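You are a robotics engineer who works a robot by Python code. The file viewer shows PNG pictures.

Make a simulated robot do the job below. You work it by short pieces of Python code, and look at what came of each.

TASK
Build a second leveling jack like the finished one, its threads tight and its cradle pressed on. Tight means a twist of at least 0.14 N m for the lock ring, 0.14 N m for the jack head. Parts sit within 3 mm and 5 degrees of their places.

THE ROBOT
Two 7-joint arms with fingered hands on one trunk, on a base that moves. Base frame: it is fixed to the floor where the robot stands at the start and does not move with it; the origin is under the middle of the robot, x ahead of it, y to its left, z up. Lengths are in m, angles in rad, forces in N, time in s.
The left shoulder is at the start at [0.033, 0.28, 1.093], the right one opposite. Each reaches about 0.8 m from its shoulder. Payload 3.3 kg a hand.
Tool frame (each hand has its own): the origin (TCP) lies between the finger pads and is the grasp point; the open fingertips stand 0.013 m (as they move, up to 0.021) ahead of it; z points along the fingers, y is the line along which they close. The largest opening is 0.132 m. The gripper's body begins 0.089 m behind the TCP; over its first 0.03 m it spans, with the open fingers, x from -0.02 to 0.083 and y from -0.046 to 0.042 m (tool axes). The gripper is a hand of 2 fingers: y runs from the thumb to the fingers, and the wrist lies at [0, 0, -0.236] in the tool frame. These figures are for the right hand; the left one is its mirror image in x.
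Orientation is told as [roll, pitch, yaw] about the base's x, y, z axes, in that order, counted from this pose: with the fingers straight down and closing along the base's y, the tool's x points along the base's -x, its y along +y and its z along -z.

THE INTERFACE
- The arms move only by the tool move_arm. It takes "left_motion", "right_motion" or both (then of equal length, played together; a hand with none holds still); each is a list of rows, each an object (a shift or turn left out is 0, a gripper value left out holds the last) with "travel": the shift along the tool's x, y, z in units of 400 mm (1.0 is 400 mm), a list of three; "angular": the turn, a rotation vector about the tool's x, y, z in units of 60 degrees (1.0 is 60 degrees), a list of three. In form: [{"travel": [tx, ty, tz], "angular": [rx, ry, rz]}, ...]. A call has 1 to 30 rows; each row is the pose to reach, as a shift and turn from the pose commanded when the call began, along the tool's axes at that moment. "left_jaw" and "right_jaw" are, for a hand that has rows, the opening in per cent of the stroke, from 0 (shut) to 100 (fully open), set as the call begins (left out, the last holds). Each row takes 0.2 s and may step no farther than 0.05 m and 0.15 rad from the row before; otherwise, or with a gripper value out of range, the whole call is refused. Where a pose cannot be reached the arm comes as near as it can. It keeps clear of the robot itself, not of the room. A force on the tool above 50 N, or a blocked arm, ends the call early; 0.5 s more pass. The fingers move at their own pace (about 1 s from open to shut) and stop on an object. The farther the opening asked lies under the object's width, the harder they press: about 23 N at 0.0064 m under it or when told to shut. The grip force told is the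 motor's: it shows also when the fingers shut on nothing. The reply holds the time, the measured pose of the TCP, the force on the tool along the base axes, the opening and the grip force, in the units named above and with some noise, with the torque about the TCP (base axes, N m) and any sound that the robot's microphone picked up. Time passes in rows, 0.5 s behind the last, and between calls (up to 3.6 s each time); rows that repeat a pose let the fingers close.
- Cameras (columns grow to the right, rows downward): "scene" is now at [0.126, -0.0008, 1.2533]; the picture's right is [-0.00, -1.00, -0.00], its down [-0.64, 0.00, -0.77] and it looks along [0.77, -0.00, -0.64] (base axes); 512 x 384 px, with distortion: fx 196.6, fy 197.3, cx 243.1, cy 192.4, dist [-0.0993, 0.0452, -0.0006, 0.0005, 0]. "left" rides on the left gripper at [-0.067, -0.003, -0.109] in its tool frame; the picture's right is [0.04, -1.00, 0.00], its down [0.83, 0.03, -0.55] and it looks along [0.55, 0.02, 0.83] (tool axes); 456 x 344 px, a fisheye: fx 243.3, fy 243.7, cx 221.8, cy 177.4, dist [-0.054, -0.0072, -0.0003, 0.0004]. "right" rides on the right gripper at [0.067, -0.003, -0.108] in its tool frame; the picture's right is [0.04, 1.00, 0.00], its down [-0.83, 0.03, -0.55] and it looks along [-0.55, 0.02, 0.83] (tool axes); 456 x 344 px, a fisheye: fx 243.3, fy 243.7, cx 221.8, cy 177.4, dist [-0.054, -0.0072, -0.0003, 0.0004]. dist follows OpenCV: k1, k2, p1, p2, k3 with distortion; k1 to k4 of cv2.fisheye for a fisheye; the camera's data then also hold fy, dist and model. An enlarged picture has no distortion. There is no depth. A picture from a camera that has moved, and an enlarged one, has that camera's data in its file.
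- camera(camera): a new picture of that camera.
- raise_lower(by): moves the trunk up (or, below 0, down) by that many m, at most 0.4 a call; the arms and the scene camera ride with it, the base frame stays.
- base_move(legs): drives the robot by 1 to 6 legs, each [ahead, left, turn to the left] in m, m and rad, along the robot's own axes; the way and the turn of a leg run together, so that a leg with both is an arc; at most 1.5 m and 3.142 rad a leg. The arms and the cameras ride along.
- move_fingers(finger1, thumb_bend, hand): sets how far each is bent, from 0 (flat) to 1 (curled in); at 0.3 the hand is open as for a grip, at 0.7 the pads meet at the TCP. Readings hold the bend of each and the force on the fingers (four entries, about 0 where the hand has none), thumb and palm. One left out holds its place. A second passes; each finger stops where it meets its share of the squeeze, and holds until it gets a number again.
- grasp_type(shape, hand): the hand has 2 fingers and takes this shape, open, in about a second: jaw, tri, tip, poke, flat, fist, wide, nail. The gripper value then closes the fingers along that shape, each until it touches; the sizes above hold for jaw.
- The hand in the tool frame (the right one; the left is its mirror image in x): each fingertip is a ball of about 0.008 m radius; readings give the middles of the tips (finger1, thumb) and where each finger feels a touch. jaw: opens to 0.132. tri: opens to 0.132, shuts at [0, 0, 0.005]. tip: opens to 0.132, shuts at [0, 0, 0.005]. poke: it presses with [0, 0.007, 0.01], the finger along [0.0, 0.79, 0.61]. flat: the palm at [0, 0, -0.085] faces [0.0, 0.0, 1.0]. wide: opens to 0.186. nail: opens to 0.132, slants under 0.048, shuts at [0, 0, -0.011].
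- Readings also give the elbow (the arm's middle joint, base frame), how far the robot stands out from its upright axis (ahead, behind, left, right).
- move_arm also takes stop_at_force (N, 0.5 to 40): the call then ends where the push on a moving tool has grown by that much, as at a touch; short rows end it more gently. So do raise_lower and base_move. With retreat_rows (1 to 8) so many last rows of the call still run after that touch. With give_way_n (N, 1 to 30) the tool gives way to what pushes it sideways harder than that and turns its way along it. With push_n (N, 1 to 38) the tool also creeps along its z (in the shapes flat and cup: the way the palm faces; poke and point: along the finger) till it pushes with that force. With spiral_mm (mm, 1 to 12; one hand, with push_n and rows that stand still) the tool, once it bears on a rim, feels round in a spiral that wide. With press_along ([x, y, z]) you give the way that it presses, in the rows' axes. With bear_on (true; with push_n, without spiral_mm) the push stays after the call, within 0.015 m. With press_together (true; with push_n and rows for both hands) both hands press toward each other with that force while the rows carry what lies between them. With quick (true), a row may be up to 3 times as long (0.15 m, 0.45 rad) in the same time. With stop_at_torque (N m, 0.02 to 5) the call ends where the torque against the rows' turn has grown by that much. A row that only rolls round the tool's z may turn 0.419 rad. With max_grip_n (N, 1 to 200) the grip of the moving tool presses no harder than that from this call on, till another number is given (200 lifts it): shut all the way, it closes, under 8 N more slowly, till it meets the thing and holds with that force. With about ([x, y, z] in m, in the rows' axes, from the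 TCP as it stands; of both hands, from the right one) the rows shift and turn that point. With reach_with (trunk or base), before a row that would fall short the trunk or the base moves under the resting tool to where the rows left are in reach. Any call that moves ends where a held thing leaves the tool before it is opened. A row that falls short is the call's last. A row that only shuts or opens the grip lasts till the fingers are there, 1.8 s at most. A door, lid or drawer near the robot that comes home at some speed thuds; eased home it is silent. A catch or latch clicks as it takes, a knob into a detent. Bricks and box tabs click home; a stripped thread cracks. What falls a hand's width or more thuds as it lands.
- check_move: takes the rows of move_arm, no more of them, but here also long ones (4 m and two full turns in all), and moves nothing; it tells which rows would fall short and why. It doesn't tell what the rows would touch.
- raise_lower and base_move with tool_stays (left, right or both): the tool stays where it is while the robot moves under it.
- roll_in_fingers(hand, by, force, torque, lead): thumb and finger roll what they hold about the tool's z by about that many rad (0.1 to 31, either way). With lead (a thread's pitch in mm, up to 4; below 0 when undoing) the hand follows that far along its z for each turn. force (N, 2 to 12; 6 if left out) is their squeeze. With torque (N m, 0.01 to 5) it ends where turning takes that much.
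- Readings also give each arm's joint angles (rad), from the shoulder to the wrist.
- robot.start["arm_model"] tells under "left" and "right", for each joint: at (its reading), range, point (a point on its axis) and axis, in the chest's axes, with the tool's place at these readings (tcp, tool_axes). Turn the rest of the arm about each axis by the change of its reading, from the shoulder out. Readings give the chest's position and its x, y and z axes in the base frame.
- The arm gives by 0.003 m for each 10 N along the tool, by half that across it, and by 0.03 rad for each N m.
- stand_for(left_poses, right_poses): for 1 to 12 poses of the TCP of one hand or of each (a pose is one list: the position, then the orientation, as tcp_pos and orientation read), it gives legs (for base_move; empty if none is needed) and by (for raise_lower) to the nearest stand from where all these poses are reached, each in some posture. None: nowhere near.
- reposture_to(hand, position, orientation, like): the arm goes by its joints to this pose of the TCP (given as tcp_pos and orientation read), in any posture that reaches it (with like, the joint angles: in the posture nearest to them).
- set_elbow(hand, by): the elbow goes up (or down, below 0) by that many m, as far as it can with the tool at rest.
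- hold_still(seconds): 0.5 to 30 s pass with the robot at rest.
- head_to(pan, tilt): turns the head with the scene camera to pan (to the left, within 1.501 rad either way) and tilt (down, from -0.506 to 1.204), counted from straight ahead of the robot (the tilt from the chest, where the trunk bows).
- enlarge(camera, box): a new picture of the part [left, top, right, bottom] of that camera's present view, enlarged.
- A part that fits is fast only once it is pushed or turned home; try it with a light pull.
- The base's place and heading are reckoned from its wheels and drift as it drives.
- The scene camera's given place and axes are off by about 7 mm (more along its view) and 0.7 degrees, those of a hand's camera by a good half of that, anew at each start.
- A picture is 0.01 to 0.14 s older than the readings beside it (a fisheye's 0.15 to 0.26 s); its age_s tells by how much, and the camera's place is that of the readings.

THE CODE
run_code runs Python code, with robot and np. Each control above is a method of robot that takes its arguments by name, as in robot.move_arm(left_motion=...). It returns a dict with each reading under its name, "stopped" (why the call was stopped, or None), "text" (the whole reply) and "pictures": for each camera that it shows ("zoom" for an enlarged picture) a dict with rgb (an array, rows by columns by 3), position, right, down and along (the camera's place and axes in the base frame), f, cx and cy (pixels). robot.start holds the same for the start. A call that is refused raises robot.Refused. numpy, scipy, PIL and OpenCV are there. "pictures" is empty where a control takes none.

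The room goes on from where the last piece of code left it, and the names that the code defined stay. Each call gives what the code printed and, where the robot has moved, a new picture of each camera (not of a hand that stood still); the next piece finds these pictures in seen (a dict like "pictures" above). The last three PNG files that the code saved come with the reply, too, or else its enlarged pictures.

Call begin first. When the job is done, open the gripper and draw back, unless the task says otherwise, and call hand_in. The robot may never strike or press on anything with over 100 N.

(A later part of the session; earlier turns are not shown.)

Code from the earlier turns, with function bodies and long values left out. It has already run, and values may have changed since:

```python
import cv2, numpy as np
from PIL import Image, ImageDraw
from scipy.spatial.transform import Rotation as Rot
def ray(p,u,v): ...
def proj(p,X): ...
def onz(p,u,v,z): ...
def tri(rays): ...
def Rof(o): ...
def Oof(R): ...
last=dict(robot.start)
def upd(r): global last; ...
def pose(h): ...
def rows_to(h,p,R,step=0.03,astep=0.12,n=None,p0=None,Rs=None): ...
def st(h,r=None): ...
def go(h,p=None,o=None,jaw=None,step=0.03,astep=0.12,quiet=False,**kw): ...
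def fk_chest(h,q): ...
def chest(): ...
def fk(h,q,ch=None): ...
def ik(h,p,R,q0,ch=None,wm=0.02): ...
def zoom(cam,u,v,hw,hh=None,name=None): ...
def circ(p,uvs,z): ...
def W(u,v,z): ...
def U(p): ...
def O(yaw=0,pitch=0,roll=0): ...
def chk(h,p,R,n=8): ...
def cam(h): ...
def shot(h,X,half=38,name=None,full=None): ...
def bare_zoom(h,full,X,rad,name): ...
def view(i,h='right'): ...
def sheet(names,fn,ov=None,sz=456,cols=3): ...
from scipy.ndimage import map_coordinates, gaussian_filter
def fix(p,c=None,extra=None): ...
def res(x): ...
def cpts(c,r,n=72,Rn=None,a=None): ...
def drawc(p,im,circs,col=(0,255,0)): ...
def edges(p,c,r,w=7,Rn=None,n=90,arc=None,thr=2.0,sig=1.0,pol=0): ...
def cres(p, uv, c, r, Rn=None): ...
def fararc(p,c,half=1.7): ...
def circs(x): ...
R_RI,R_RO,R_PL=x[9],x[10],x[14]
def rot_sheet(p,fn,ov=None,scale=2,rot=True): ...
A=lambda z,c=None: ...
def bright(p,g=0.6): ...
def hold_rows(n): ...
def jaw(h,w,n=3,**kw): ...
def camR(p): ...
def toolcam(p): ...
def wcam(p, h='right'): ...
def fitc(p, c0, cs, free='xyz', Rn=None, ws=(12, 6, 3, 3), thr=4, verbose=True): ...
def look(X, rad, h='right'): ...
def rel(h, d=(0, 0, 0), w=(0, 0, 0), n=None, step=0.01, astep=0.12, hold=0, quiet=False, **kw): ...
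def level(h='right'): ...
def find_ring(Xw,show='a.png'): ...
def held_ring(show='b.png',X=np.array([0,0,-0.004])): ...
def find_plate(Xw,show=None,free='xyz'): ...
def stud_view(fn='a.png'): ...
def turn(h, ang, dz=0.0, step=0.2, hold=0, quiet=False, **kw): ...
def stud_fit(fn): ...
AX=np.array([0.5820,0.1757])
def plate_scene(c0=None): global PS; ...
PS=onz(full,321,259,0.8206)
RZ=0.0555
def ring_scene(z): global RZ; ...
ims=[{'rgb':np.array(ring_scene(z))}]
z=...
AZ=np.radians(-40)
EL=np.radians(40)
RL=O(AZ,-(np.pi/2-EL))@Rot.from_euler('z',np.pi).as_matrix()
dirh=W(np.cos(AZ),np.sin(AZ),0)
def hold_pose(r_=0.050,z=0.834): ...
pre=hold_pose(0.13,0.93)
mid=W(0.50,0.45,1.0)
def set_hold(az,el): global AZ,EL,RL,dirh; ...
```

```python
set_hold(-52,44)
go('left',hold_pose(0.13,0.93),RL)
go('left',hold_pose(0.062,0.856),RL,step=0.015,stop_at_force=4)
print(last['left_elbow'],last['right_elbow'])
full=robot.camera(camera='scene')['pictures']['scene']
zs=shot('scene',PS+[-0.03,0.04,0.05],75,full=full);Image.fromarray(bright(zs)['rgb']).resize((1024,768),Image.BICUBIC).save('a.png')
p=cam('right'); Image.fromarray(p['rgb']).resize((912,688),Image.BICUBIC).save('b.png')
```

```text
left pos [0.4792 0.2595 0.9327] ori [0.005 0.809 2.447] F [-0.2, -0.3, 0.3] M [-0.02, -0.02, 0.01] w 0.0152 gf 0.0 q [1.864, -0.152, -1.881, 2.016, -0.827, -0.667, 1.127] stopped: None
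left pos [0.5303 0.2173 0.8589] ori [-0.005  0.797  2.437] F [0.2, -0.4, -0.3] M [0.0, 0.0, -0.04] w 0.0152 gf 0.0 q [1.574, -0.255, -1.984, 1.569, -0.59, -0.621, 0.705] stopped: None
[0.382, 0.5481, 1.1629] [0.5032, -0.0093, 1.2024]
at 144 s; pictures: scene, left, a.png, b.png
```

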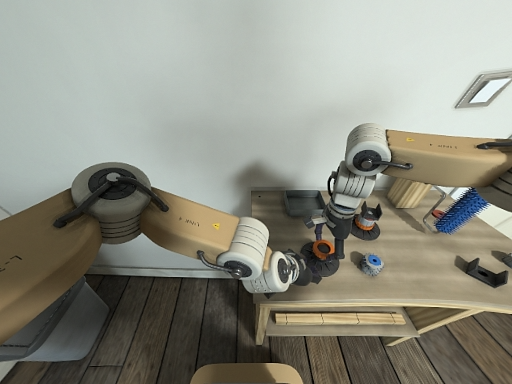

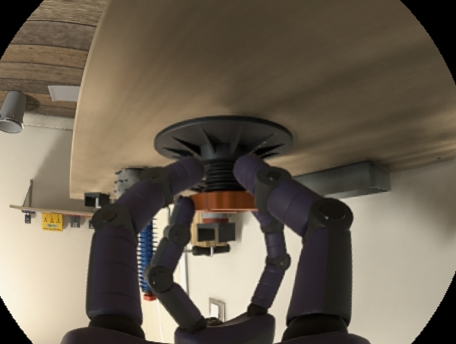

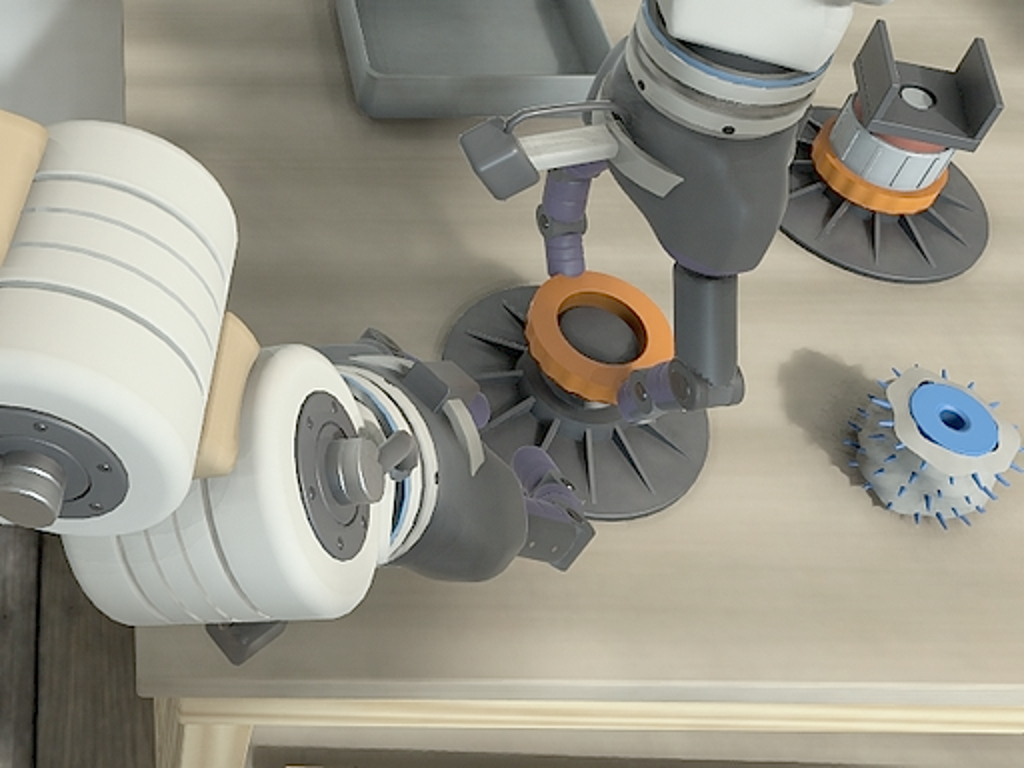

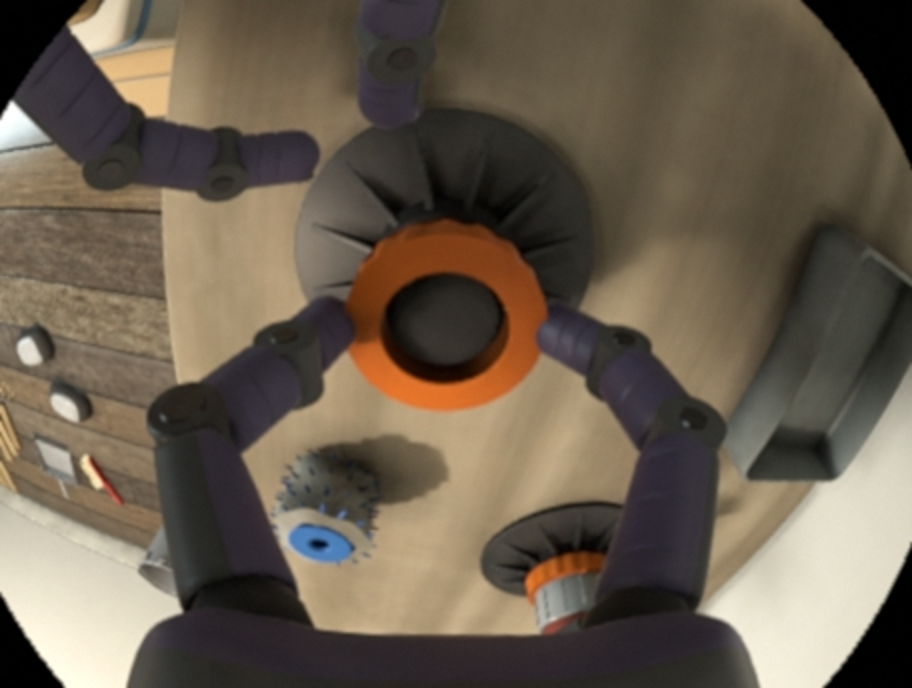

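```python
def ltips():
    pc,Rc=pose('left'); return np.array(last['left_fingertips'])@Rc.T+pc
def show_ltips(fn):
    p=fix(cam('right')); t=ltips(); u,v=proj(p,t.mean(0))[0]
    z=fix(zoom('right',u,max(v,60),60,60)); im=Image.fromarray(bright(z)['rgb']); d=ImageDraw.Draw(im)
    for q in t:
        u,v=proj(z,q)[0]; rr=0.008/np.linalg.norm(q-z['position'])*z['f']; d.ellipse((u-rr,v-rr,u+rr,v+rr),outline=(0,255,0))
    drawc(z,im,[(np.r_[AX,0.8206],R_PL)]); im.save(fn); print('tips r',np.linalg.norm(t[:,:2]-AX,axis=1),'z',t[:,2])
show_ltips('a.png')
go('left',hold_pose(0.0495,0.842),RL,step=0.008,stop_at_force=3)
r=rel('left',[0,0,-0.016],n=12,stop_at_force=3)
show_ltips('b.png'); print(last['left_finger forces'])
```

```text
tips r [0.0648 0.0652] z [0.8558 0.8555]
left pos [0.5417 0.2095 0.8446] ori [0.003 0.801 2.442] F [0.0, -0.6, -0.3] M [-0.01, -0.01, -0.01] w 0.0152 gf 0.0 q [1.504, -0.26, -1.974, 1.48, -0.55, -0.607, 0.602] stopped: None
left pos [0.5417 0.2087 0.8415] ori [0.003 0.801 2.442] F [-1.3, 0.3, 2.8] M [-0.05, 0.0, -0.02] w 0.015 gf 0.0 q [1.492, -0.262, -1.981, 1.471, -0.534, -0.609, 0.59] stopped: stopped in row 7 (left hand): the force on the tool changed by as much as was asked; the commanded pose now lies on the row's line, as far along as the tool got
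tips r [0.0514 0.0517] z [0.8385 0.838 ]
[1.9, 0.1, 0.0, 0.0, 0.0, 0.0]
at 148 s; pictures: scene, left, a.png, b.png
```

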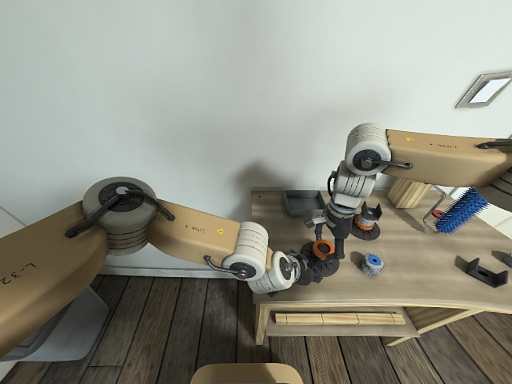

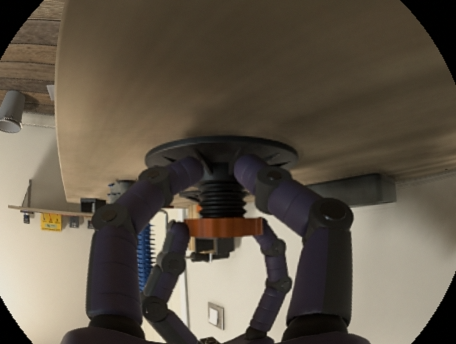

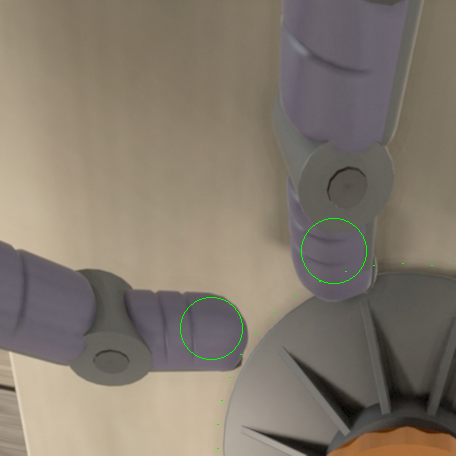

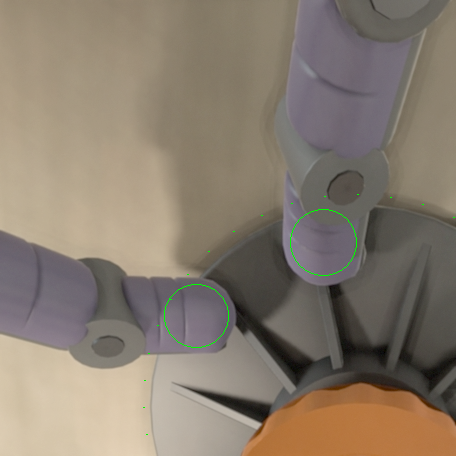

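```python
rel('left',[0,0,0.003],n=2)
rel('left',-dirh*0.0035,n=2)
r=rel('left',[0,0,-0.010],n=10,stop_at_force=3)
def bear(n=10):
    down=list(map(float,pose('left')[1].T@np.array([0,0,-1.])))
    r=upd(robot.move_arm(left_motion=hold_rows(8),push_n=n,press_along=down,bear_on=True)); st('left'); print(r['left_finger forces'],r.get('left_touch')); return r
r=bear(10)
show_ltips('b.png'); st('right')
zl=zoom('left',222,190,85,85); Image.fromarray(bright(zl)['rgb']).rotate(180).resize((912,912),Image.BICUBIC).save('a.png')
```

```text
left pos [0.5417 0.2107 0.8447] ori [0.003 0.801 2.442] F [0.1, -0.8, -0.4] M [-0.01, -0.01, 0.02] w 0.0153 gf 0.0 q [1.497, -0.258, -1.974, 1.478, -0.545, -0.609, 0.595] stopped: None
left pos [0.5394 0.2113 0.8437] ori [0.001 0.801 2.442] F [-0.3, -0.8, 0.5] M [-0.01, 0.0, 0.01] w 0.0143 gf 0.1 q [1.499, -0.251, -1.974, 1.494, -0.546, -0.62, 0.599] stopped: None
left pos [0.5393 0.2111 0.8385] ori [0.001 0.801 2.442] F [0.5, -0.3, 0.8] M [-0.02, 0.01, 0.03] w 0.0155 gf 0.0 q [1.489, -0.253, -1.983, 1.487, -0.534, -0.621, 0.588] stopped: stopped in row 7 (left hand): the force on the tool changed by as much as was asked; the commanded pose now lies on the row's line, as far along as the tool got
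left pos [0.5396 0.211  0.838 ] ori [0.005 0.81  2.445] F [-1.8, 1.2, 11.1] M [-0.01, -0.07, 0.0] w 0.0165 gf 0.0 q [1.484, -0.253, -1.986, 1.484, -0.524, -0.627, 0.581] stopped: None
[5.0, 0.0, 0.0, 0.0, 6.4, 0.0] [[-0.005, 0.015, 0.0138], [-0.0043, -0.019, 0.0142]]
tips r [0.0548 0.0539] z [0.8348 0.8346]
right pos [0.5834 0.175  0.8768] ori [-0.002 -0.004 -1.208] F [1.8, -0.9, -1.5] M [-0.03, -0.03, -0.03] w 0.0505 gf 16.1 q [1.702, 0.464, -1.719, 1.597, -1.47, 0.084, 2.557] stopped: None
at 153 s; pictures: scene, b.png, a.png
```

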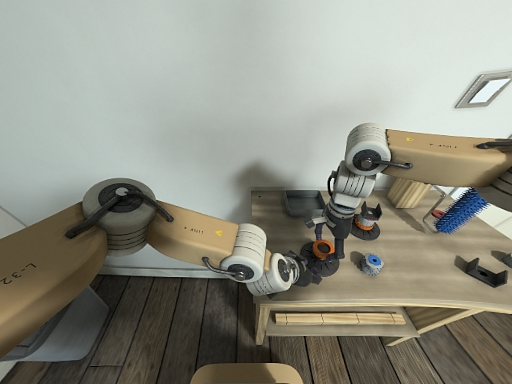

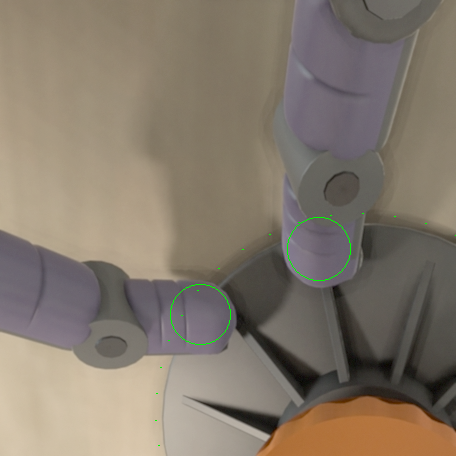

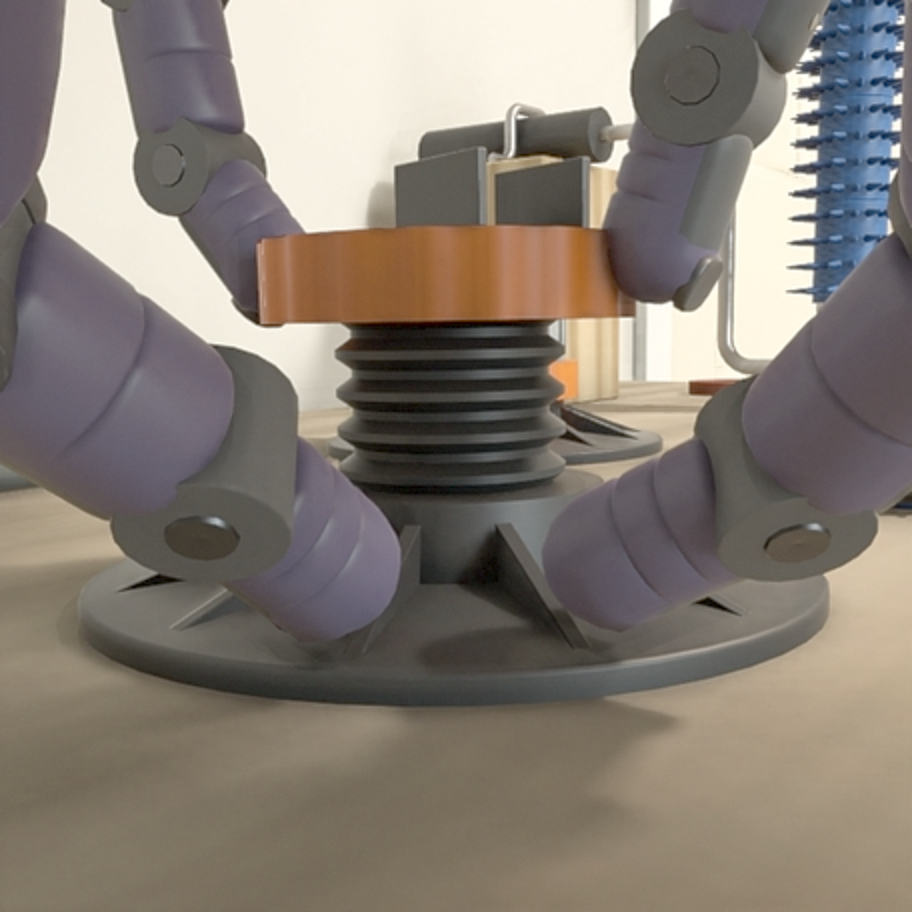

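```python
def ring_rel(guess=np.array([0,0,-0.0045])):
    z=look(guess,0.032); return fitc(z,guess,[(0,R_RI,False),(0,R_RO,True)],ws=(25,12,6,3),verbose=False)
def center(find,depth,tol=0.0006,tries=3):
    for k in range(tries+1):
        X=find(); e=X-[0,0,-depth]; lv=level()
        if np.linalg.norm(e)>0.006: print('BIG ERROR',X); return None
        if (np.linalg.norm(e[:2])<tol and abs(e[2])<0.001 and np.linalg.norm(lv)<0.008) or k==tries: break
        rel('right',e,lv*0.7,n=2,hold=1,quiet=True,stop_at_force=4)
    print('  centred',(X*1000).round(1),'level',lv.round(3),'tcp z',last['right_tcp_pos'][2]); return X
def side(fn='a.png',box=(222,190,85)):
    zl=zoom('left',box[0],box[1],box[2],box[2]); zl['hand']='left'; Image.fromarray(bright(zl)['rgb']).rotate(180).resize((912,912),Image.BICUBIC).save(fn); return zl
def regrip(back,find,depth,wopen,grip=12):
    upd(robot.move_arm(right_motion=hold_rows(3),right_jaw=wopen/0.132*100))
    r=turn('right',-back,step=0.3,quiet=True,stop_at_torque=0.25)
    if r['stopped']: st('right'); return False
    if center(find,depth) is None: return False
    upd(robot.move_arm(right_motion=hold_rows(5),right_jaw=0,max_grip_n=5))
    upd(robot.move_arm(right_motion=hold_rows(2),right_jaw=0,max_grip_n=grip)); st('right'); return True
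def screw(ang,tq=0.1,step=0.18,push=3,pitch=0.006):
    y0=pose('right')[1]; q0=last['right_joint angles'][6]
    r=turn('right',ang,dz=ang/(2*np.pi)*pitch,step=step,push_n=push,stop_at_torque=tq); 
    print('  left F',last['left_contact_force'],last['left_finger forces']); return r
if regrip(5.0,ring_rel,0.0045,0.068): r=screw(5.0)
side();
```

```text
centred [-0.1  0.1 -4.4] level [0.002 0.004 0.   ] tcp z 0.8777
right pos [0.5864 0.1742 0.8774] ori [ 0.004  0.002 -2.492] F [1.1, -0.3, -0.5] M [-0.01, -0.02, -0.02] w 0.0523 gf 12.4 q [1.99, 0.374, -2.217, 1.681, -1.04, 0.298, -2.3] stopped: None
right pos [0.5874 0.1726 0.8721] ori [ 0.     0.    -1.211] F [2.7, -2.0, 3.6] M [-0.02, 0.01, 0.02] w 0.0523 gf 11.9 q [1.67, 0.471, -1.688, 1.569, -1.485, 0.059, 2.531] stopped: None
  left F [-3.9, 4.4, 6.3] [0.0, 0.0, 0.1, 0.0, 8.6, 0.1]
at 170 s; pictures: scene, right, left, a.png
```

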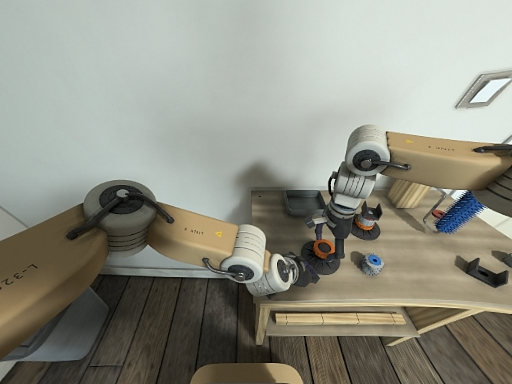

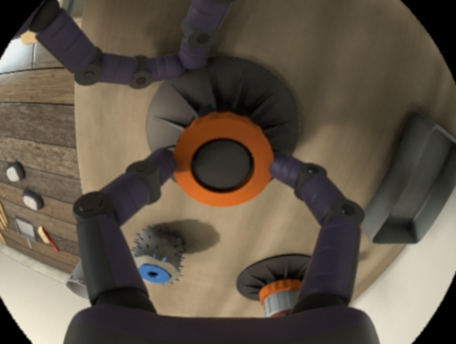

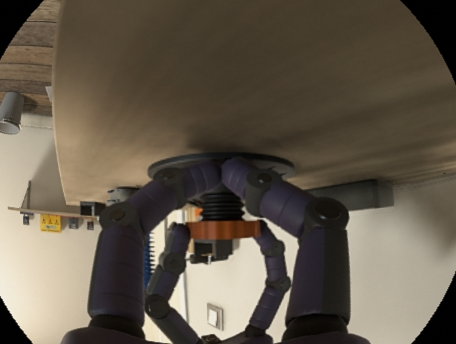

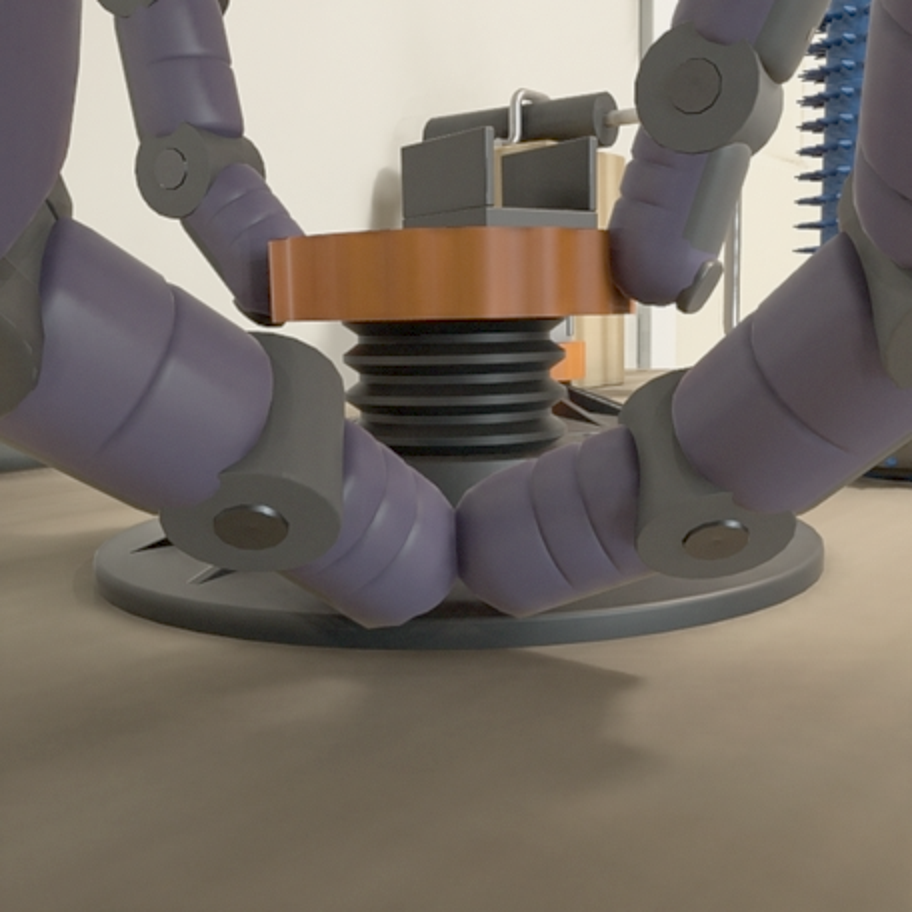

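```python
r=upd(robot.hold_still(seconds=1)); print(r['text'])
show_ltips('b.png')
```

```text
clock: 170.5
left_tcp_pos: [0.5382, 0.212, 0.8343]
left_orientation: [0.0, 0.806, 2.444]
left_contact_force: [-5.9, 3.9, 10.1]
left_mean force: [-5.75, 4.7, 9.14]
left_still pressing with: 10
left_moment: [0.04, -0.01, 0.04]
left_gripper_width: 0.0178
left_gripper_force: 0.0
left_shape: jaw
left_bend: [0.64, 0.65]
left_finger forces: [4.5, 0.0, 0.0, 0.1, 7.4, 0.0]
left_fingertips: [[-0.0004, 0.0179, 0.005], [0.0, -0.0187, 0.0051]]
left_touch: [[-0.0009, 0.0174, 0.0158], [-0.0005, -0.021, 0.0156]]
left_joint angles: [1.471, -0.251, -1.99, 1.482, -0.52, -0.632, 0.571]
left_elbow: [0.3777, 0.5481, 1.1328]
right_tcp_pos: [0.5882, 0.1729, 0.8723]
right_orientation: [0.0, -0.002, -1.213]
right_contact_force: [4.0, -2.9, 3.5]
right_mean force: [3.19, -2.79, 3.71]
right_moment: [0.02, 0.0, 0.01]
right_gripper_width: 0.0525
right_gripper_force: 11.4
right_shape: jaw
right_bend: [0.54, 0.54]
right_finger forces: [12.2, 0.1, 0.0, 0.0, 11.0, 0.1]
right_fingertips: [[-0.0005, 0.0336, 0.0054], [0.0002, -0.034, 0.004]]
right_touch: [[-0.0005, 0.0286, 0.0054], [0.001, -0.028, 0.0044]]
right_joint angles: [1.67, 0.471, -1.689, 1.566, -1.484, 0.059, 2.529]
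right_elbow: [0.5017, -0.0115, 1.1966]
trunk travel left (down, up): [-0.463, 0.298]
robot x, y, heading: [0.1233, 0.3042, 0.226]
stands out: [0.49, 0.299, 0.343, 0.453]
chest position: [0.1346, 0.3039, 1.1811]
chest axes: [[0.975, 0.2196, -0.0325], [-0.2197, 0.9756, 0.0007], [0.0319, 0.0064, 0.9995]]
head pan, tilt: [-0.002, 0.693]
tips r [0.0566 0.0563] z [0.8305 0.8308]
at 171 s; pictures: scene, left, b.png
```

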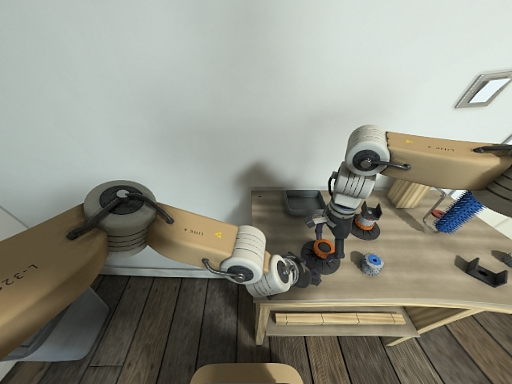

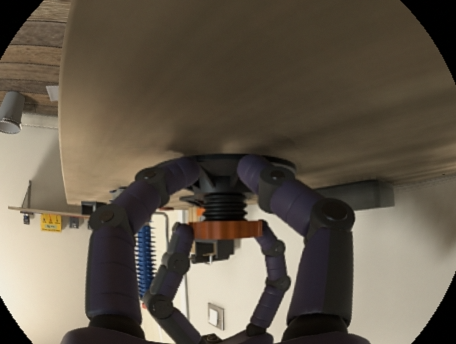

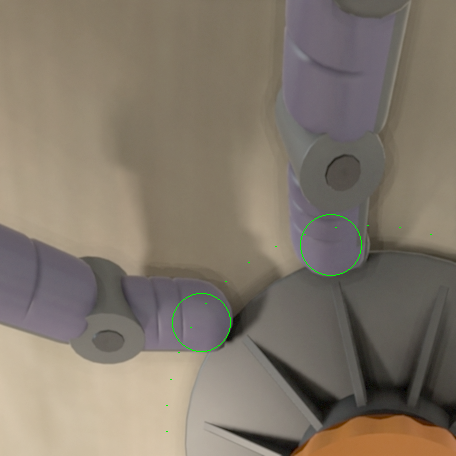

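```python
rel('left',np.r_[-dirh[:2]*0.002,0.018],n=5,hold=1)
jaw('left',0.0,5,max_grip_n=10)
upd(robot.move_arm(right_motion=hold_rows(3),right_jaw=0.068/0.132*100))
X=ring_rel(); AX=(X+pose('right')[0])[:2]; print('axis',AX,'ring top',(X+pose('right')[0])[2],X)
def rib_phase(z,c):
    g=z['rgb'].astype(float).mean(2); a=np.linspace(0,2*np.pi,720,endpoint=False); acc=0;H,Wd=g.shape
    for r_,h_ in [(0.040,0.0075),(0.044,0.006),(0.048,0.004)]:
        uv=proj(z,cpts(np.array(c)+[0,0,h_],r_,a=a)); v=map_coordinates(g,[uv[:,1],uv[:,0]],order=1,mode='nearest')
        v=np.abs(v-gaussian_filter(v,6,mode='wrap')); v=np.minimum(v,6); acc+=(v*np.exp(12j*a)).sum()
    return np.angle(acc)/12
def plate_view(fn):
    pc=pose('right')[0]; c=np.r_[AX,0.8206]-pc; z=look(c,0.066); ph=rib_phase(z,c)
    im=drawc(z,Image.fromarray(bright(z)['rgb']),[(c,R_PL)]); d=ImageDraw.Draw(im)
    for u,v in proj(z,cpts(c+[0,0,0.003],0.052,a=ph+np.arange(12)*np.pi/6)): d.ellipse((u-2,v-2,u+2,v+2),outline=(255,0,0))
    for q in ltips()-pc:
        u,v=proj(z,q)[0]; rr=0.008/np.linalg.norm(q-z['position'])*z['f']; d.ellipse((u-rr,v-rr,u+rr,v+rr),outline=(0,255,0))
    im.resize((912,912),Image.BICUBIC).save(fn); print('rib phase',np.degrees(ph).round(1),'hold azimuth',np.degrees(np.arctan2(-dirh[1],-dirh[0])).round(1)); return ph
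ph=plate_view('a.png')
```

```text
left pos [0.5383 0.212  0.8486] ori [0.004 0.802 2.444] F [0.7, 0.2, 0.4] M [-0.01, -0.01, 0.02] w 0.0161 gf 0.1 q [1.499, -0.239, -1.946, 1.515, -0.574, -0.63, 0.599] stopped: None
left w 0.0 gf 9.9 tips [[-0.0003, 0.0048, 0.0051], [0.0001, -0.006, 0.0038]] ff [0.0, 0.0, 0.0, 0.1, 0.1, 0.0] F [-0.6, 0.7, -0.5] None
axis [0.5879 0.1734] ring top 0.8677283533184449 [ 0.0004  0.0001 -0.0027]
rib phase 2.5 hold azimuth 140.0
at 175 s; pictures: scene, right, left, a.png
```

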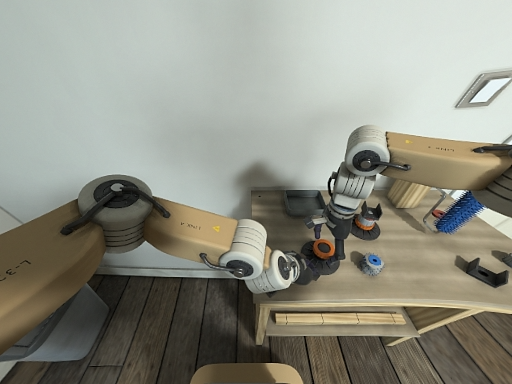

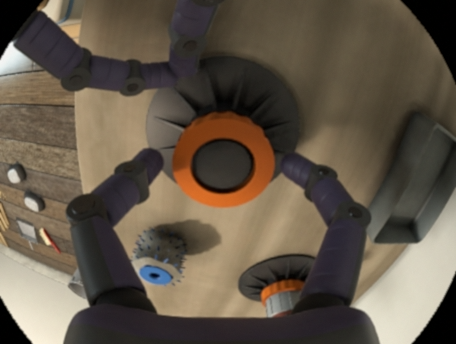

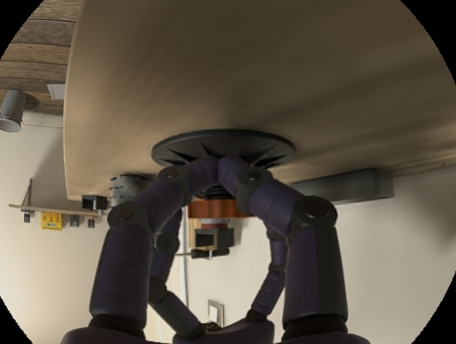

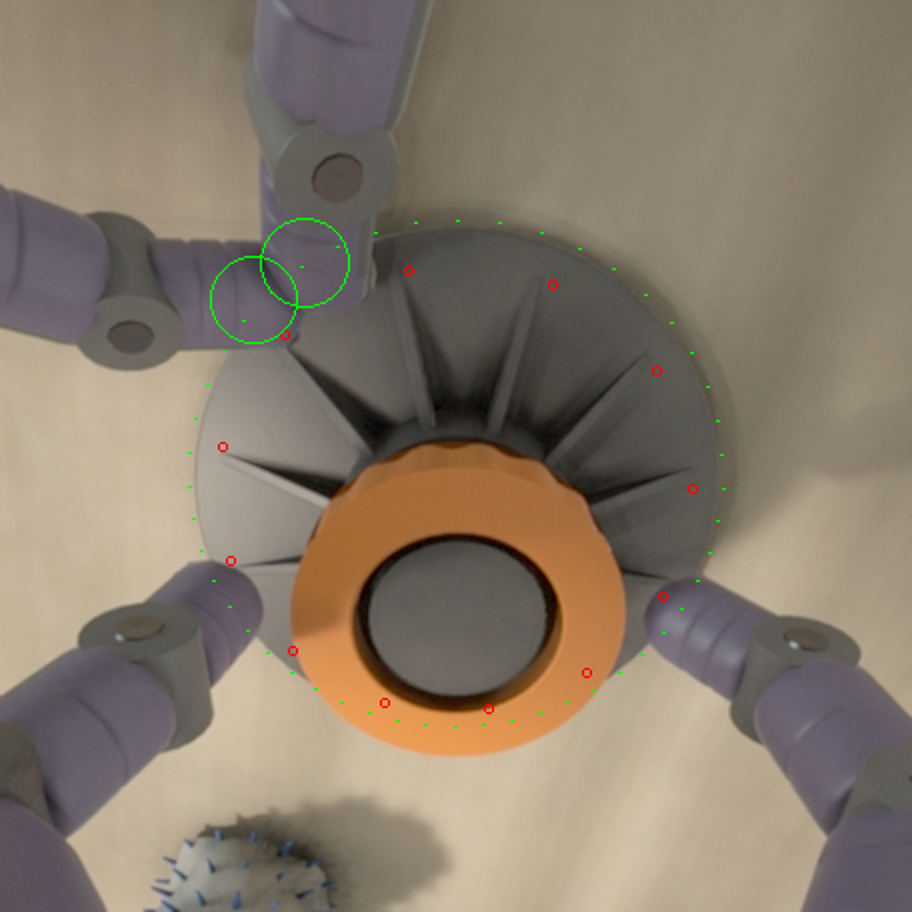

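```python
def press_plate(r_=0.0485,n=10):
    tgt=hold_pose(r_,0.846); d=tgt-pose('left')[0]
    rel('left',d,step=0.006,hold=1,stop_at_force=3,quiet=True)
    rel('left',[0,0,-0.018],n=12,stop_at_force=2.5)
    bear(n); t=ltips(); print('tips r',np.linalg.norm(t[:,:2]-AX,axis=1),'z',t[:,2])
press_plate()
for k in range(3):
    r=upd(robot.hold_still(seconds=2)); print(r['left_tcp_pos'],r['left_mean force'],r['left_gripper_width'],r['left_gripper_force'],r['left_fingertips'])
ph=plate_view('b.png'); side();
```

```text
left pos [0.5477 0.2063 0.8415] ori [0.002 0.802 2.444] F [0.3, 0.3, 0.3] M [-0.02, -0.02, -0.02] w 0.0 gf 10.0 q [1.478, -0.26, -1.957, 1.445, -0.545, -0.599, 0.559] stopped: stopped in row 8 (left hand): the force on the tool changed by as much as was asked; the commanded pose now lies on the row's line, as far along as the tool got
left pos [0.5461 0.2069 0.8409] ori [0.001 0.807 2.445] F [-0.8, 1.8, 9.4] M [-0.04, -0.04, -0.02] w 0.0 gf 10.0 q [1.473, -0.26, -1.96, 1.442, -0.534, -0.602, 0.553] stopped: None
[0.0, 0.0, 0.1, 0.0, 0.0, 0.1] None
tips r [0.0505 0.051 ] z [0.8372 0.8383]
[0.5461, 0.2069, 0.8409] [-0.76, 0.75, 9.73] 0.0 9.7 [[-0.0003, 0.0048, 0.0051], [0.0001, -0.006, 0.0038]]
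[0.5461, 0.2069, 0.8409] [-0.72, 0.96, 9.38] 0.0 10.0 [[-0.0003, 0.0048, 0.0051], [0.0001, -0.006, 0.0038]]
[0.5461, 0.2069, 0.8409] [-0.71, 1.02, 9.79] 0.0 10.1 [[-0.0003, 0.0048, 0.0051], [0.0001, -0.006, 0.0038]]
rib phase 2.1 hold azimuth 140.0
at 186 s; pictures: scene, left, b.png, a.png
```

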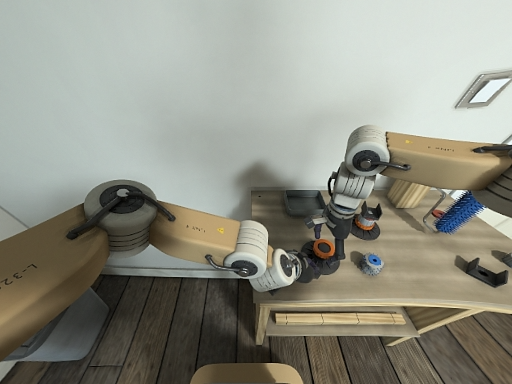

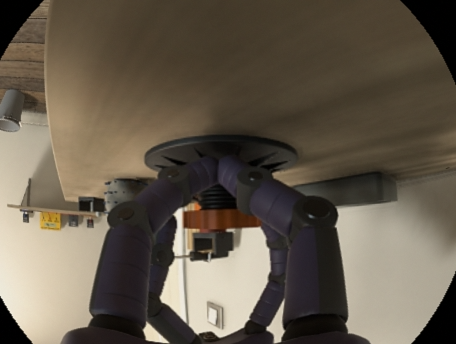

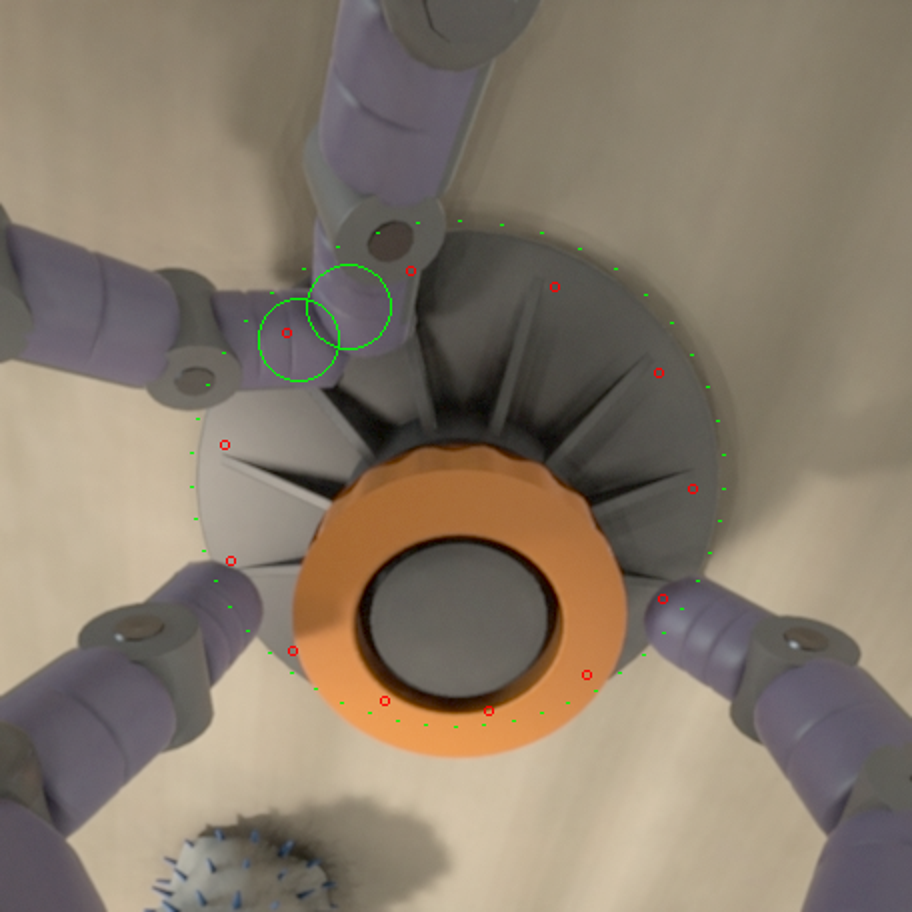

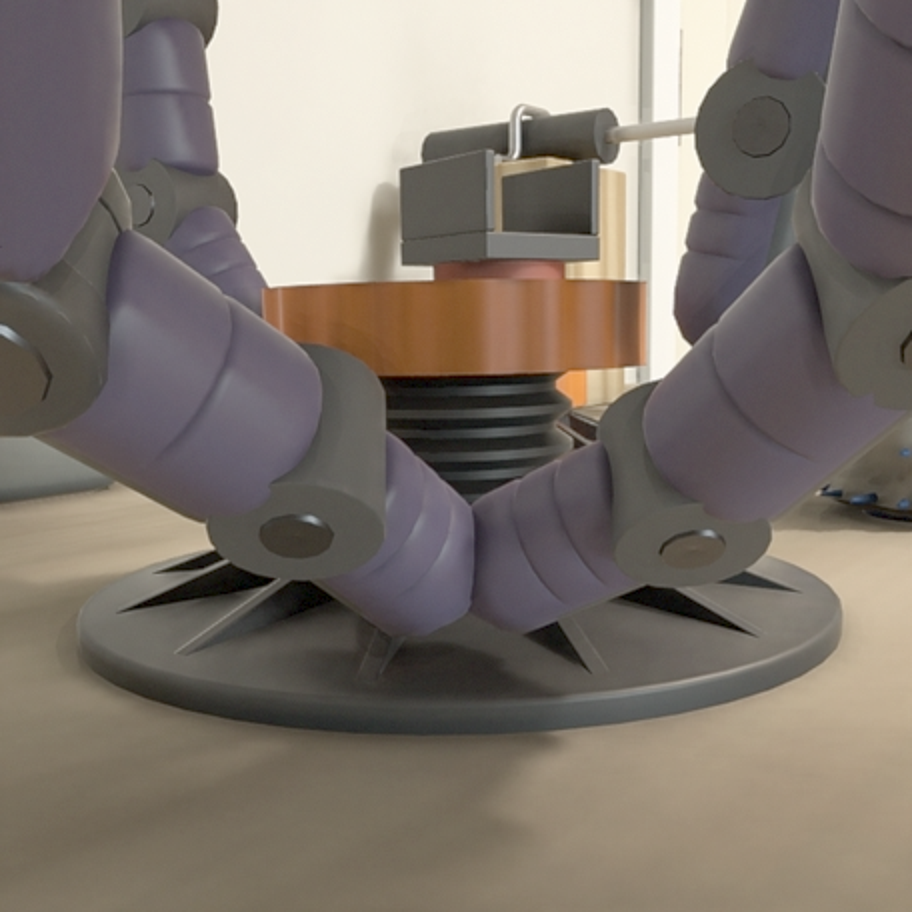

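```python
for k in range(2):
    if not regrip(5.0,ring_rel,0.0045,0.066): break
    r=screw(5.0); print('  left',last['left_tcp_pos'],last['left_gripper_width'])
    if r['stopped'] or np.linalg.norm(last['left_contact_force'][:2])>5.5: break
ph=plate_view('b.png'); side();
```

```text
centred [ 0.8 -1.  -4.6] level [-0.001 -0.002 -0.   ] tcp z 0.8739
right pos [0.5919 0.1728 0.8737] ori [-0.002 -0.001 -2.493] F [-0.3, -0.4, -1.0] M [0.01, 0.01, -0.07] w 0.0513 gf 11.9 q [1.965, 0.379, -2.201, 1.646, -1.058, 0.302, -2.334] stopped: None
right pos [0.5917 0.1713 0.8678] ori [-0.003 -0.002 -1.215] F [1.6, -2.9, 3.6] M [-0.07, -0.01, 0.03] w 0.0505 gf 11.8 q [1.66, 0.466, -1.688, 1.538, -1.485, 0.052, 2.505] stopped: None
  left F [-1.0, 3.1, 9.3] [0.1, 0.0, 0.1, 0.1, 0.0, 0.0]
  left [0.5467, 0.2076, 0.8382] 0.0
BIG ERROR [ 0.0057 -0.0026 -0.0027]
rib phase 2.5 hold azimuth 140.0
at 208 s; pictures: scene, right, left, b.png, a.png
```

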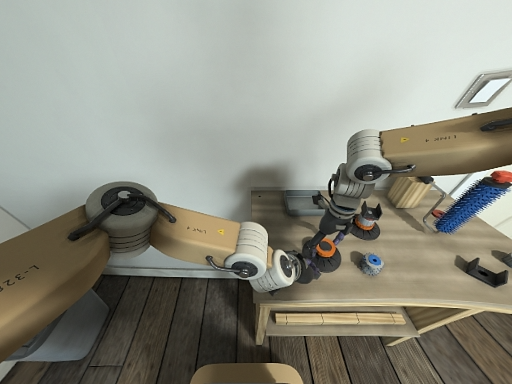

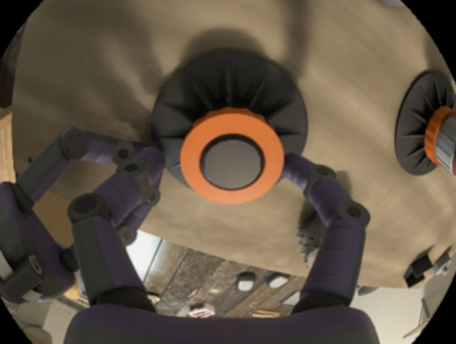

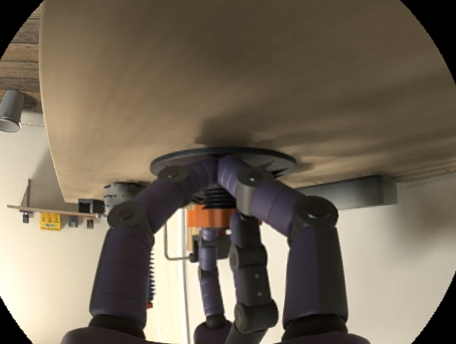

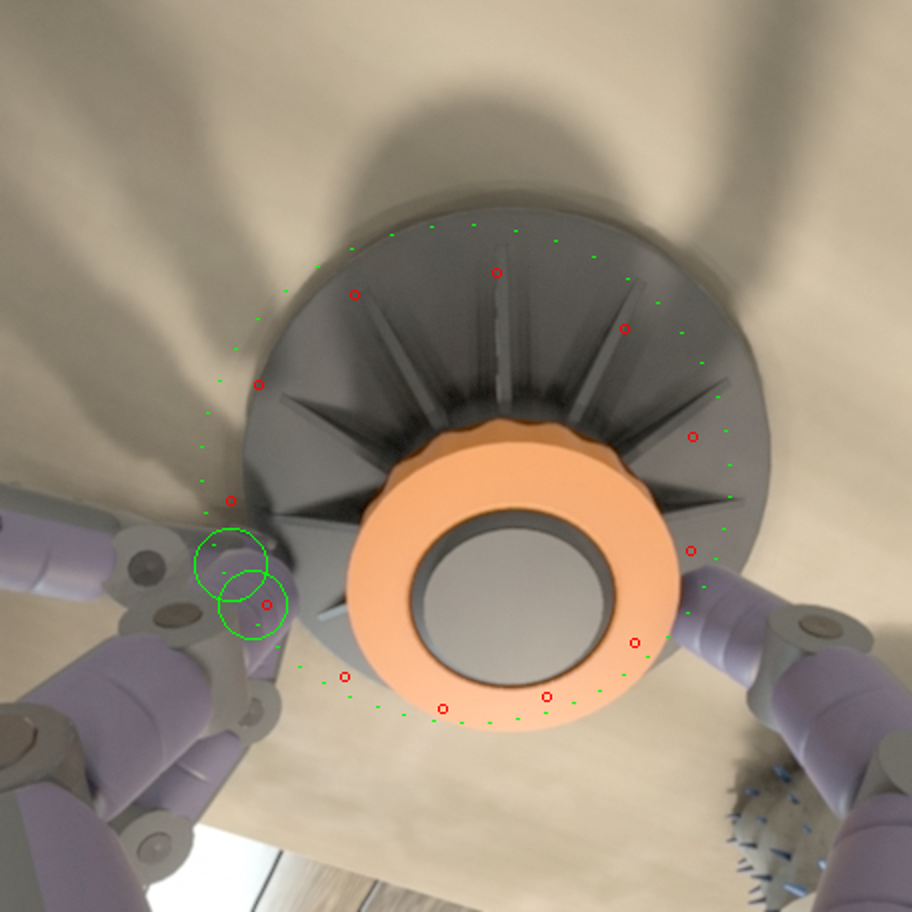

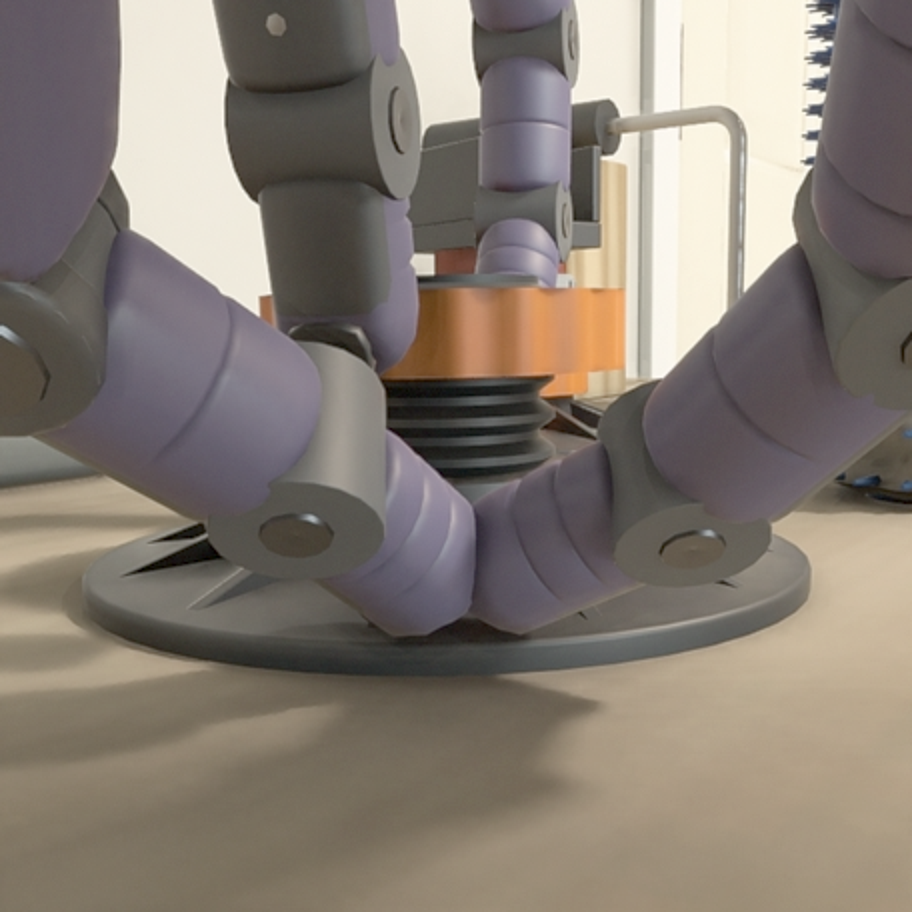

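```python
rel('left',[0,0,0.006],n=3,quiet=True)
rel('left',np.r_[-dirh[:2]*0.045,0.008],n=5,hold=1)
X=ring_rel(np.array([0.006,-0.003,-0.003])); print(X); rel('right',X-[0,0,-0.0045],n=3,hold=1)
X=center(ring_rel,0.0045)
def grip(f=12):
    upd(robot.move_arm(right_motion=hold_rows(5),right_jaw=0,max_grip_n=5))
    upd(robot.move_arm(right_motion=hold_rows(2),right_jaw=0,max_grip_n=f)); st('right')
AX=(X+pose('right')[0])[:2]; print('axis',AX)
ph=plate_view('c.png')
grip()
r=screw(5.0,push=5)
AX=(ring_rel()+pose('right')[0])[:2]; print('axis',AX)
ph=plate_view('b.png'); side();
```

```text
left pos [0.513  0.2374 0.8473] ori [0.002 0.802 2.443] F [-0.3, -0.1, -0.1] M [0.02, -0.01, 0.03] w 0.0 gf 9.9 q [1.491, -0.148, -1.939, 1.696, -0.602, -0.737, 0.625] stopped: None
[ 0.0052 -0.001  -0.0029]
right pos [0.5963 0.1718 0.8677] ori [-0.004  0.    -2.492] F [-0.1, 0.3, -0.5] M [0.0, 0.0, 0.03] w 0.0658 gf 0.1 q [1.955, 0.372, -2.22, 1.621, -1.038, 0.304, -2.346] stopped: None
  centred [ 0.3 -0.2 -3.9] level [-0.003 -0.002 -0.   ] tcp z 0.8677
axis [0.5966 0.1716]
rib phase 9.0 hold azimuth 140.0
right pos [0.5962 0.1718 0.8673] ori [-0.004  0.    -2.492] F [0.0, -0.2, 0.2] M [0.01, 0.0, 0.03] w 0.0517 gf 11.9 q [1.955, 0.372, -2.22, 1.621, -1.038, 0.302, -2.346] stopped: None
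right pos [0.5967 0.172  0.8624] ori [ 0.001 -0.002 -1.208] F [0.5, 0.5, 3.9] M [-0.02, 0.06, 0.03] w 0.0516 gf 11.8 q [1.637, 0.461, -1.674, 1.504, -1.485, 0.031, 2.473] stopped: None
  left F [0.0, 0.1, -0.2] [0.1, 0.0, 0.0, 0.0, 0.1, 0.0]
axis [0.5975 0.1717]
rib phase -4.2 hold azimuth 140.0
at 220 s; pictures: scene, right, left, c.png, b.png, a.png
```

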